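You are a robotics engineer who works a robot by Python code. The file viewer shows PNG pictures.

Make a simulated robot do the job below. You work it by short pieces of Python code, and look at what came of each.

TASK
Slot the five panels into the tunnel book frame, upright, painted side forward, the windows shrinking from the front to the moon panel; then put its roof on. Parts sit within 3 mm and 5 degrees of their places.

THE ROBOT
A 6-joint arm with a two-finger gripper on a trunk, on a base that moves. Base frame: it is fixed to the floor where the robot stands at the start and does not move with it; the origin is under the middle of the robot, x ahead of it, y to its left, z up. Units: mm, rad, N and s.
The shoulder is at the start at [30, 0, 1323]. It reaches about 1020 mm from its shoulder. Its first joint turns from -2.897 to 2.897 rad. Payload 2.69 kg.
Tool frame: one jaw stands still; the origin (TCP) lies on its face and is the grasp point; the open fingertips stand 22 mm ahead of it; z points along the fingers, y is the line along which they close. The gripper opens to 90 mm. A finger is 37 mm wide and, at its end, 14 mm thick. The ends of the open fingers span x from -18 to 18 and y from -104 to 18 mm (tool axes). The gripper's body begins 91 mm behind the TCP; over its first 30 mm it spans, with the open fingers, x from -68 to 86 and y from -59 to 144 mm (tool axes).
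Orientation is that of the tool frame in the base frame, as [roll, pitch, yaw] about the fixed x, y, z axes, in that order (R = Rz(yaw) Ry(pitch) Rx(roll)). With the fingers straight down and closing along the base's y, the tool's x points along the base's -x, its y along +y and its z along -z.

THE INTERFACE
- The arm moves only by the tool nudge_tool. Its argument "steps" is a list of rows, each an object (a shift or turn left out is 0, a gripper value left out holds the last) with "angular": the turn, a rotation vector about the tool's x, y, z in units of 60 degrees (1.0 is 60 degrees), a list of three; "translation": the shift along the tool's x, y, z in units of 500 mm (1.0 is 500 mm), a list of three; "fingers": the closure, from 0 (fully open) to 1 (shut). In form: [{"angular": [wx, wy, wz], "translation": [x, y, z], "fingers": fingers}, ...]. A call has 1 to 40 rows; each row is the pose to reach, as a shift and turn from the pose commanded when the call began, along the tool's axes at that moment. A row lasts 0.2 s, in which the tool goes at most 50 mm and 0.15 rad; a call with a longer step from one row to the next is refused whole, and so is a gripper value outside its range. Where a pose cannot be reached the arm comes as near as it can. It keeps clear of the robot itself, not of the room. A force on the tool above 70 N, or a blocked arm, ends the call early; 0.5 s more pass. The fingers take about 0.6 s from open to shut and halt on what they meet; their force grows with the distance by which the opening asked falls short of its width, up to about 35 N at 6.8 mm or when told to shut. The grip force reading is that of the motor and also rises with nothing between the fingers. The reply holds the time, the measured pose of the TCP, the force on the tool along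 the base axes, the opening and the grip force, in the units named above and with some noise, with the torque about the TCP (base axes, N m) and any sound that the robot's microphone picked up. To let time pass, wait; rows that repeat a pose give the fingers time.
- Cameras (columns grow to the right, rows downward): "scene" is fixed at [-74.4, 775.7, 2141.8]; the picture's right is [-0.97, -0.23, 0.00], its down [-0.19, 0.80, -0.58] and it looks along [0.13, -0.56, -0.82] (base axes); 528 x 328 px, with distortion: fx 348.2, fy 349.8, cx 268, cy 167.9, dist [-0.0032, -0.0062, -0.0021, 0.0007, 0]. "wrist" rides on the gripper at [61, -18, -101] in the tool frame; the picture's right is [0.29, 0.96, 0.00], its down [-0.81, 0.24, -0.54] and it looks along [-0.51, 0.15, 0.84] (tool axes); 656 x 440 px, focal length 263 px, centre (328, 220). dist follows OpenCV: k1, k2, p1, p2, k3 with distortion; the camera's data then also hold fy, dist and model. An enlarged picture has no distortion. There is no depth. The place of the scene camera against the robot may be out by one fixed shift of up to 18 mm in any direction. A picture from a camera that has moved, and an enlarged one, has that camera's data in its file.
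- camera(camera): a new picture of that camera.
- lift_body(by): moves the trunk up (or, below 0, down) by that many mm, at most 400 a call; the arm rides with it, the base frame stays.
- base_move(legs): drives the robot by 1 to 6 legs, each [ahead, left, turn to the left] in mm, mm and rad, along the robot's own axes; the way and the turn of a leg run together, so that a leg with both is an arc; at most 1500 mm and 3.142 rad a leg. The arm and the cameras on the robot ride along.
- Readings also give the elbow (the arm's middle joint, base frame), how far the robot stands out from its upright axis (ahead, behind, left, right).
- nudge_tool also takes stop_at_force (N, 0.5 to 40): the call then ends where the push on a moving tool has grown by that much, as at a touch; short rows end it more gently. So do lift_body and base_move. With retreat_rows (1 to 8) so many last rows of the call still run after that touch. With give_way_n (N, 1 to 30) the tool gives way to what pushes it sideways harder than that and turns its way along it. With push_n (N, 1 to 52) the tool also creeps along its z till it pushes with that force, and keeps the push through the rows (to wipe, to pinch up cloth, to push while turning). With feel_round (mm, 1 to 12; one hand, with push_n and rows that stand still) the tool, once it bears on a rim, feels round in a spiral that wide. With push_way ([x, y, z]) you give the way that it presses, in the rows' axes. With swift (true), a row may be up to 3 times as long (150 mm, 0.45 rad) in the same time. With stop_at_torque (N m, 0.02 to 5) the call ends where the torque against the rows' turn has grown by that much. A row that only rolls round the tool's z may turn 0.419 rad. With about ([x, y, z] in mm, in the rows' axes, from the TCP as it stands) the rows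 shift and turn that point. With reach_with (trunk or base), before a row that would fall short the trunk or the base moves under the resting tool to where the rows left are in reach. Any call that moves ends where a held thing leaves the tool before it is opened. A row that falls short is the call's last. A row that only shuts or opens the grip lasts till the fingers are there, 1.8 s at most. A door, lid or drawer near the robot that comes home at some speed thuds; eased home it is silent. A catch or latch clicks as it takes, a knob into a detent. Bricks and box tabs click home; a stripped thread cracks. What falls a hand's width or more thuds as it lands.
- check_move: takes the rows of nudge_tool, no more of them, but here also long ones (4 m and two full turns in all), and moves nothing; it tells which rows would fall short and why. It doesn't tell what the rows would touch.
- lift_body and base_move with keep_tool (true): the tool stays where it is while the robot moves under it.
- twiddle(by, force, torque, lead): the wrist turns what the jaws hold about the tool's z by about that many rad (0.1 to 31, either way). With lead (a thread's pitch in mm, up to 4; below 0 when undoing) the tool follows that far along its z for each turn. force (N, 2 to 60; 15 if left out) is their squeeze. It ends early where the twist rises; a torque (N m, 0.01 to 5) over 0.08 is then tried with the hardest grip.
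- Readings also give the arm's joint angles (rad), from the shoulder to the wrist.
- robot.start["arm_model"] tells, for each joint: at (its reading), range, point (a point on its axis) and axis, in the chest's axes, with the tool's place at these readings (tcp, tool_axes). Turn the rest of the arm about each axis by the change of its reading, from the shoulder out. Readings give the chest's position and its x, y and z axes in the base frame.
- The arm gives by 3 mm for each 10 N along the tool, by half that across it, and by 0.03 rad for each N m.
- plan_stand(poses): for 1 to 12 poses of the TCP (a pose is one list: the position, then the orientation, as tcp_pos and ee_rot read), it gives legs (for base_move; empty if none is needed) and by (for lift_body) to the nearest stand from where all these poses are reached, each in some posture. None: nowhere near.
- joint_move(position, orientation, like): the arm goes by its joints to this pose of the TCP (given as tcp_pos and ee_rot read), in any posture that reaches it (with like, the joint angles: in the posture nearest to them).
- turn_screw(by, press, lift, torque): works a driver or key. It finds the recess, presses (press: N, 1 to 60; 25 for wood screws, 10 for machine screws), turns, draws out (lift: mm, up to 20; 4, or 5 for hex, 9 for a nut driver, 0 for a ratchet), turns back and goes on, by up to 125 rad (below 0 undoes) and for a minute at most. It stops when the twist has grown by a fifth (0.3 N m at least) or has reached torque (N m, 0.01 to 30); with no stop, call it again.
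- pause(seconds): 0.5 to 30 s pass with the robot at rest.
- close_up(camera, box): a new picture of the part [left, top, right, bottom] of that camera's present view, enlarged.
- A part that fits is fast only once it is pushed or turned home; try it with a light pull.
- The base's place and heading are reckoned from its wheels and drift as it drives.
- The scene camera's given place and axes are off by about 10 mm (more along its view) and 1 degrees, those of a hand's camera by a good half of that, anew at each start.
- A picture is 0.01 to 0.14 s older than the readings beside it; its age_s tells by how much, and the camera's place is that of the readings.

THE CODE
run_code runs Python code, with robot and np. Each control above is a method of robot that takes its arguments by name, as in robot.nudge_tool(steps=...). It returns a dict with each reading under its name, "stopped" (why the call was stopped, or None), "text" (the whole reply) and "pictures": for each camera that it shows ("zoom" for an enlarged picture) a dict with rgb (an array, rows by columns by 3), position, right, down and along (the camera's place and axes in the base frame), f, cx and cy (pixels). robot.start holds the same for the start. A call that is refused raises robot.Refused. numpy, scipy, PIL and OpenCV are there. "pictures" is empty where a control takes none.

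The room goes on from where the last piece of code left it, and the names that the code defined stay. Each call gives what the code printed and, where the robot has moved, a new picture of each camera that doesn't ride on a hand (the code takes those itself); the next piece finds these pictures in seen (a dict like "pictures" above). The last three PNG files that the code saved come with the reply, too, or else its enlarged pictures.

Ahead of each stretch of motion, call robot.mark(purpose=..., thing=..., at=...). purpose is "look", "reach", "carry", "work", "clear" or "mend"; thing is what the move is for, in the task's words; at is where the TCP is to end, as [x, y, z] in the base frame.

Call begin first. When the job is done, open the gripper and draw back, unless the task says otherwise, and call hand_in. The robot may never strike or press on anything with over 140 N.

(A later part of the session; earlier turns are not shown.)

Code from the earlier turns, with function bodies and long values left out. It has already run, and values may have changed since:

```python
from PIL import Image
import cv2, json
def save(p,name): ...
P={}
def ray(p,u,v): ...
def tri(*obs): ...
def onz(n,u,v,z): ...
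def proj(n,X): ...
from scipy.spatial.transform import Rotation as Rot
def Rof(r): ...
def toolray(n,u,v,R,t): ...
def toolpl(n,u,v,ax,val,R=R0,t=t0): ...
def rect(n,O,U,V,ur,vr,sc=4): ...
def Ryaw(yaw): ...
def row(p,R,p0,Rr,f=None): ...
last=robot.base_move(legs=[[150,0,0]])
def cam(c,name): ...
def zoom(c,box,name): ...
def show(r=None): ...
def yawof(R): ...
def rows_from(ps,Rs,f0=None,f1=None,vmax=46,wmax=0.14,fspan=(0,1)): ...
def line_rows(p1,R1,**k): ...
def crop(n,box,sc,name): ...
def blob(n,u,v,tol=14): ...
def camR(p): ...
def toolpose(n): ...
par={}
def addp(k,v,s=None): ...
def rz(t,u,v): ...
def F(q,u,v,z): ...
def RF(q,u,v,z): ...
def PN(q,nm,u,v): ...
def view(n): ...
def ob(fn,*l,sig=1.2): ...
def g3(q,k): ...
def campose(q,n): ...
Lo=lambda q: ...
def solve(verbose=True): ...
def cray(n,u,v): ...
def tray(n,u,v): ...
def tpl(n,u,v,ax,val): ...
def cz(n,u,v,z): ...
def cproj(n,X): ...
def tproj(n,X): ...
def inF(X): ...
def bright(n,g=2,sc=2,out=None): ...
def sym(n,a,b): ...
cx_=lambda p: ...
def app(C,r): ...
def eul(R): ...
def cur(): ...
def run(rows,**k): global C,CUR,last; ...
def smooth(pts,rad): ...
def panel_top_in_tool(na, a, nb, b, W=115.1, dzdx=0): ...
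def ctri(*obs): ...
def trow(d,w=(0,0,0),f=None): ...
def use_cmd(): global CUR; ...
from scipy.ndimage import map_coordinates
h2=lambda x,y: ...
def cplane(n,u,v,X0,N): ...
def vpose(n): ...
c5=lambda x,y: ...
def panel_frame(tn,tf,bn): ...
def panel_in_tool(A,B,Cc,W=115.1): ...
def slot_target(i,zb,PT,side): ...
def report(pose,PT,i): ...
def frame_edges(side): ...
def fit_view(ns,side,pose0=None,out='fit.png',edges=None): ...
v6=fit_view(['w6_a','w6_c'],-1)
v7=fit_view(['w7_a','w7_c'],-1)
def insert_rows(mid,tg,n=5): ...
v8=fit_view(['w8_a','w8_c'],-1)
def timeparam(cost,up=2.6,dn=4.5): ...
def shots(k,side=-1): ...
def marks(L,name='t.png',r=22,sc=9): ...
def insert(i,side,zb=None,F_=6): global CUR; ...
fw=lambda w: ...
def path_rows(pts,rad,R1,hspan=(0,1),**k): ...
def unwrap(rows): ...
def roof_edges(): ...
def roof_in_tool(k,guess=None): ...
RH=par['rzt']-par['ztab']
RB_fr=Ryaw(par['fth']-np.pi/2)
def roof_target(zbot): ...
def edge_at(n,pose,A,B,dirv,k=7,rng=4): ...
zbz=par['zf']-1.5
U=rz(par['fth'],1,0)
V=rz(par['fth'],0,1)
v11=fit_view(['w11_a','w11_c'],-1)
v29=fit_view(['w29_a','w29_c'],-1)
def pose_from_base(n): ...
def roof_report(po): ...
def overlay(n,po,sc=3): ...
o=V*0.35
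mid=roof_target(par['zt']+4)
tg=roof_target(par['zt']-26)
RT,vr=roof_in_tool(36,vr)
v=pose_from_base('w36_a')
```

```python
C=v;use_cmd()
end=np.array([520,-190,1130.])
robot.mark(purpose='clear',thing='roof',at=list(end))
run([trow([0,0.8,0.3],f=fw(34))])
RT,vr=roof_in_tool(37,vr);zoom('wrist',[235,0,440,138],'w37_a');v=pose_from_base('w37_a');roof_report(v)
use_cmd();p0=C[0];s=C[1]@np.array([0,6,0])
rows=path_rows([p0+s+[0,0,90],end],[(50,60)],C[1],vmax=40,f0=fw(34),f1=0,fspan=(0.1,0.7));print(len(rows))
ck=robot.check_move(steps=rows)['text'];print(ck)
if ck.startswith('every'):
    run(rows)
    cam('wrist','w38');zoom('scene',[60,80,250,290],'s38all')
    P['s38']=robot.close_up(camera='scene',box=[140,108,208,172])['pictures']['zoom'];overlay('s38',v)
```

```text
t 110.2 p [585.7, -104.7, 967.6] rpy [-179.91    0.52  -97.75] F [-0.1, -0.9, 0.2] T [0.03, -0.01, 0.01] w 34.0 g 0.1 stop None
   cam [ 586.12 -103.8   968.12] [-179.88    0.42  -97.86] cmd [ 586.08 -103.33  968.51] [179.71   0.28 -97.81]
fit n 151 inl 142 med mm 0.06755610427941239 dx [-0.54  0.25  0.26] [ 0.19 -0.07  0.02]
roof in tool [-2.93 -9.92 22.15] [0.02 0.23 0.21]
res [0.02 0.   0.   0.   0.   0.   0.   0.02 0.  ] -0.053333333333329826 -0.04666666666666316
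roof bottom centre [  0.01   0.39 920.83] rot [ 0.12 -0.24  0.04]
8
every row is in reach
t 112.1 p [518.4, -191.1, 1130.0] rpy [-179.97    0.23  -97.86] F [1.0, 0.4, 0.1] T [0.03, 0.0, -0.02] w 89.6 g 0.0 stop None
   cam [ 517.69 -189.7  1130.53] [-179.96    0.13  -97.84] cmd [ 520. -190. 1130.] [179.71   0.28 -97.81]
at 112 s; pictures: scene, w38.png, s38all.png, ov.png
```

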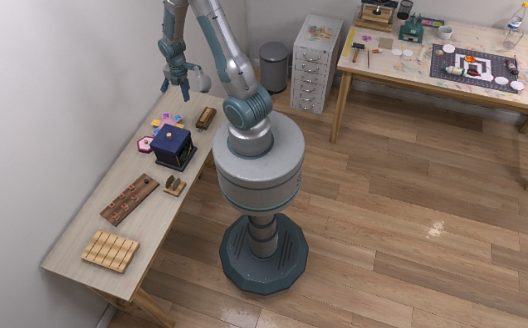

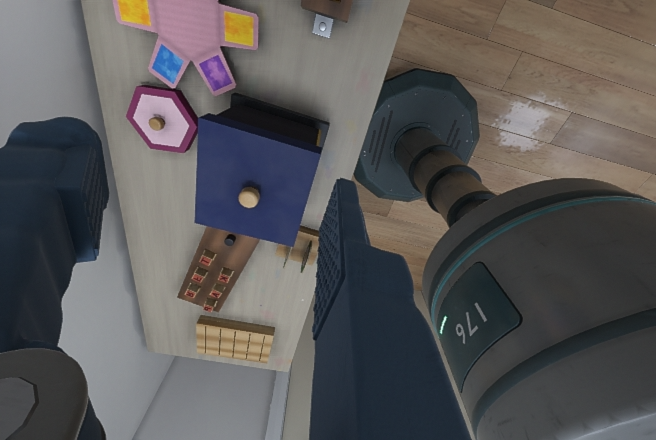

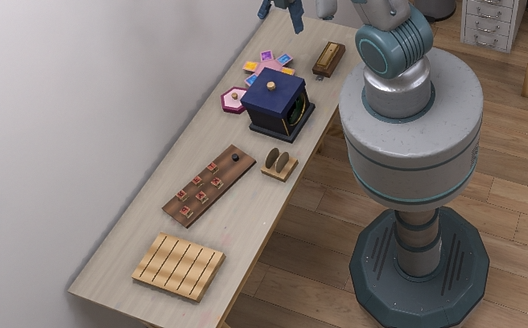

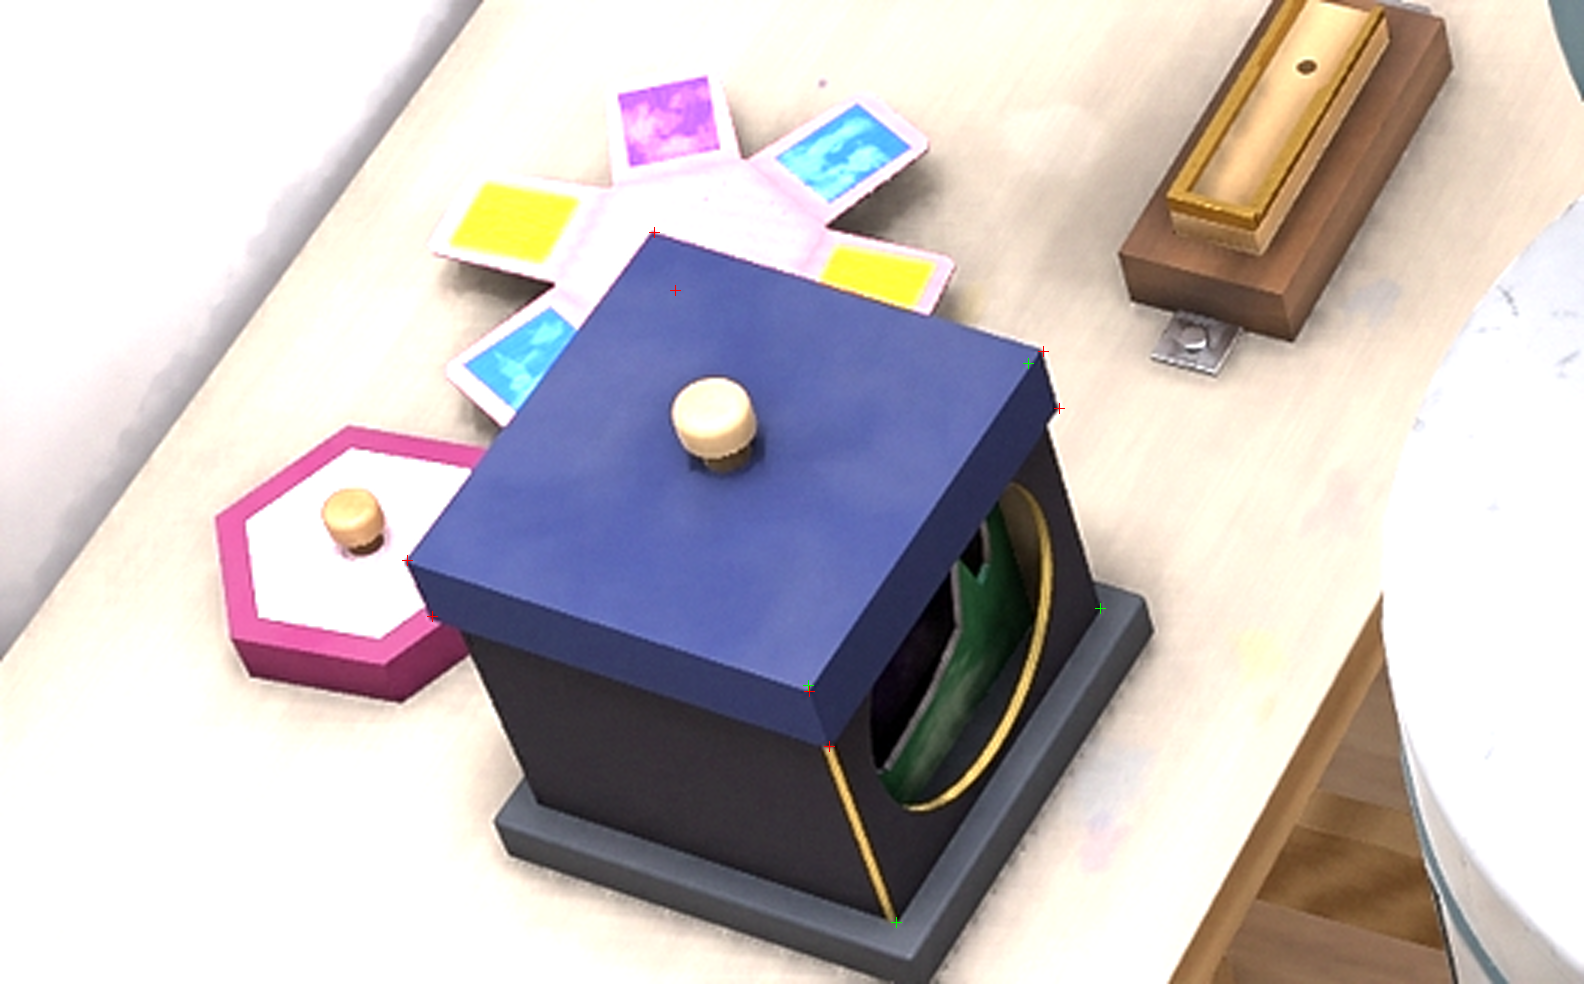

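```python
a=robot.close_up(camera='scene',box=[66,216,150,278])['pictures']['zoom']['rgb'];b=robot.close_up(camera='scene',box=[130,85,230,185])['pictures']['zoom']['rgb']
Image.fromarray(np.hstack([(np.asarray(a,float)+P['s_rack']['rgb'])/2,(np.asarray(b,float)+P['z1']['rgb'])/2]).astype(np.uint8)).save('cmp.png')
```

```text
at 112 s; pictures: cmp.png
```

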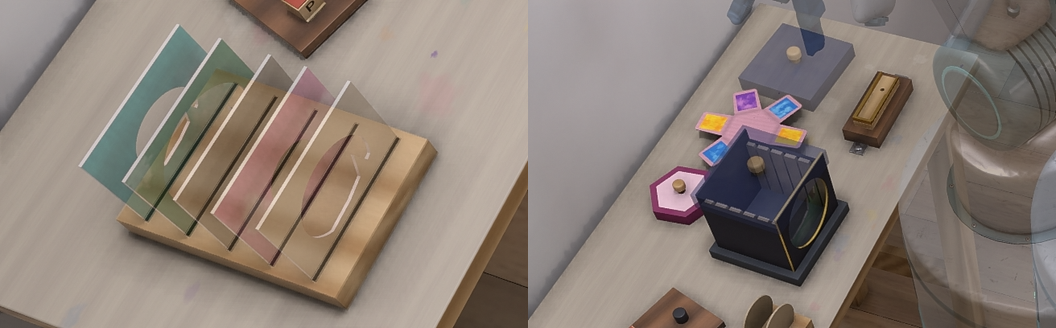

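Request:
hand_in()

```text
Handed in.
```

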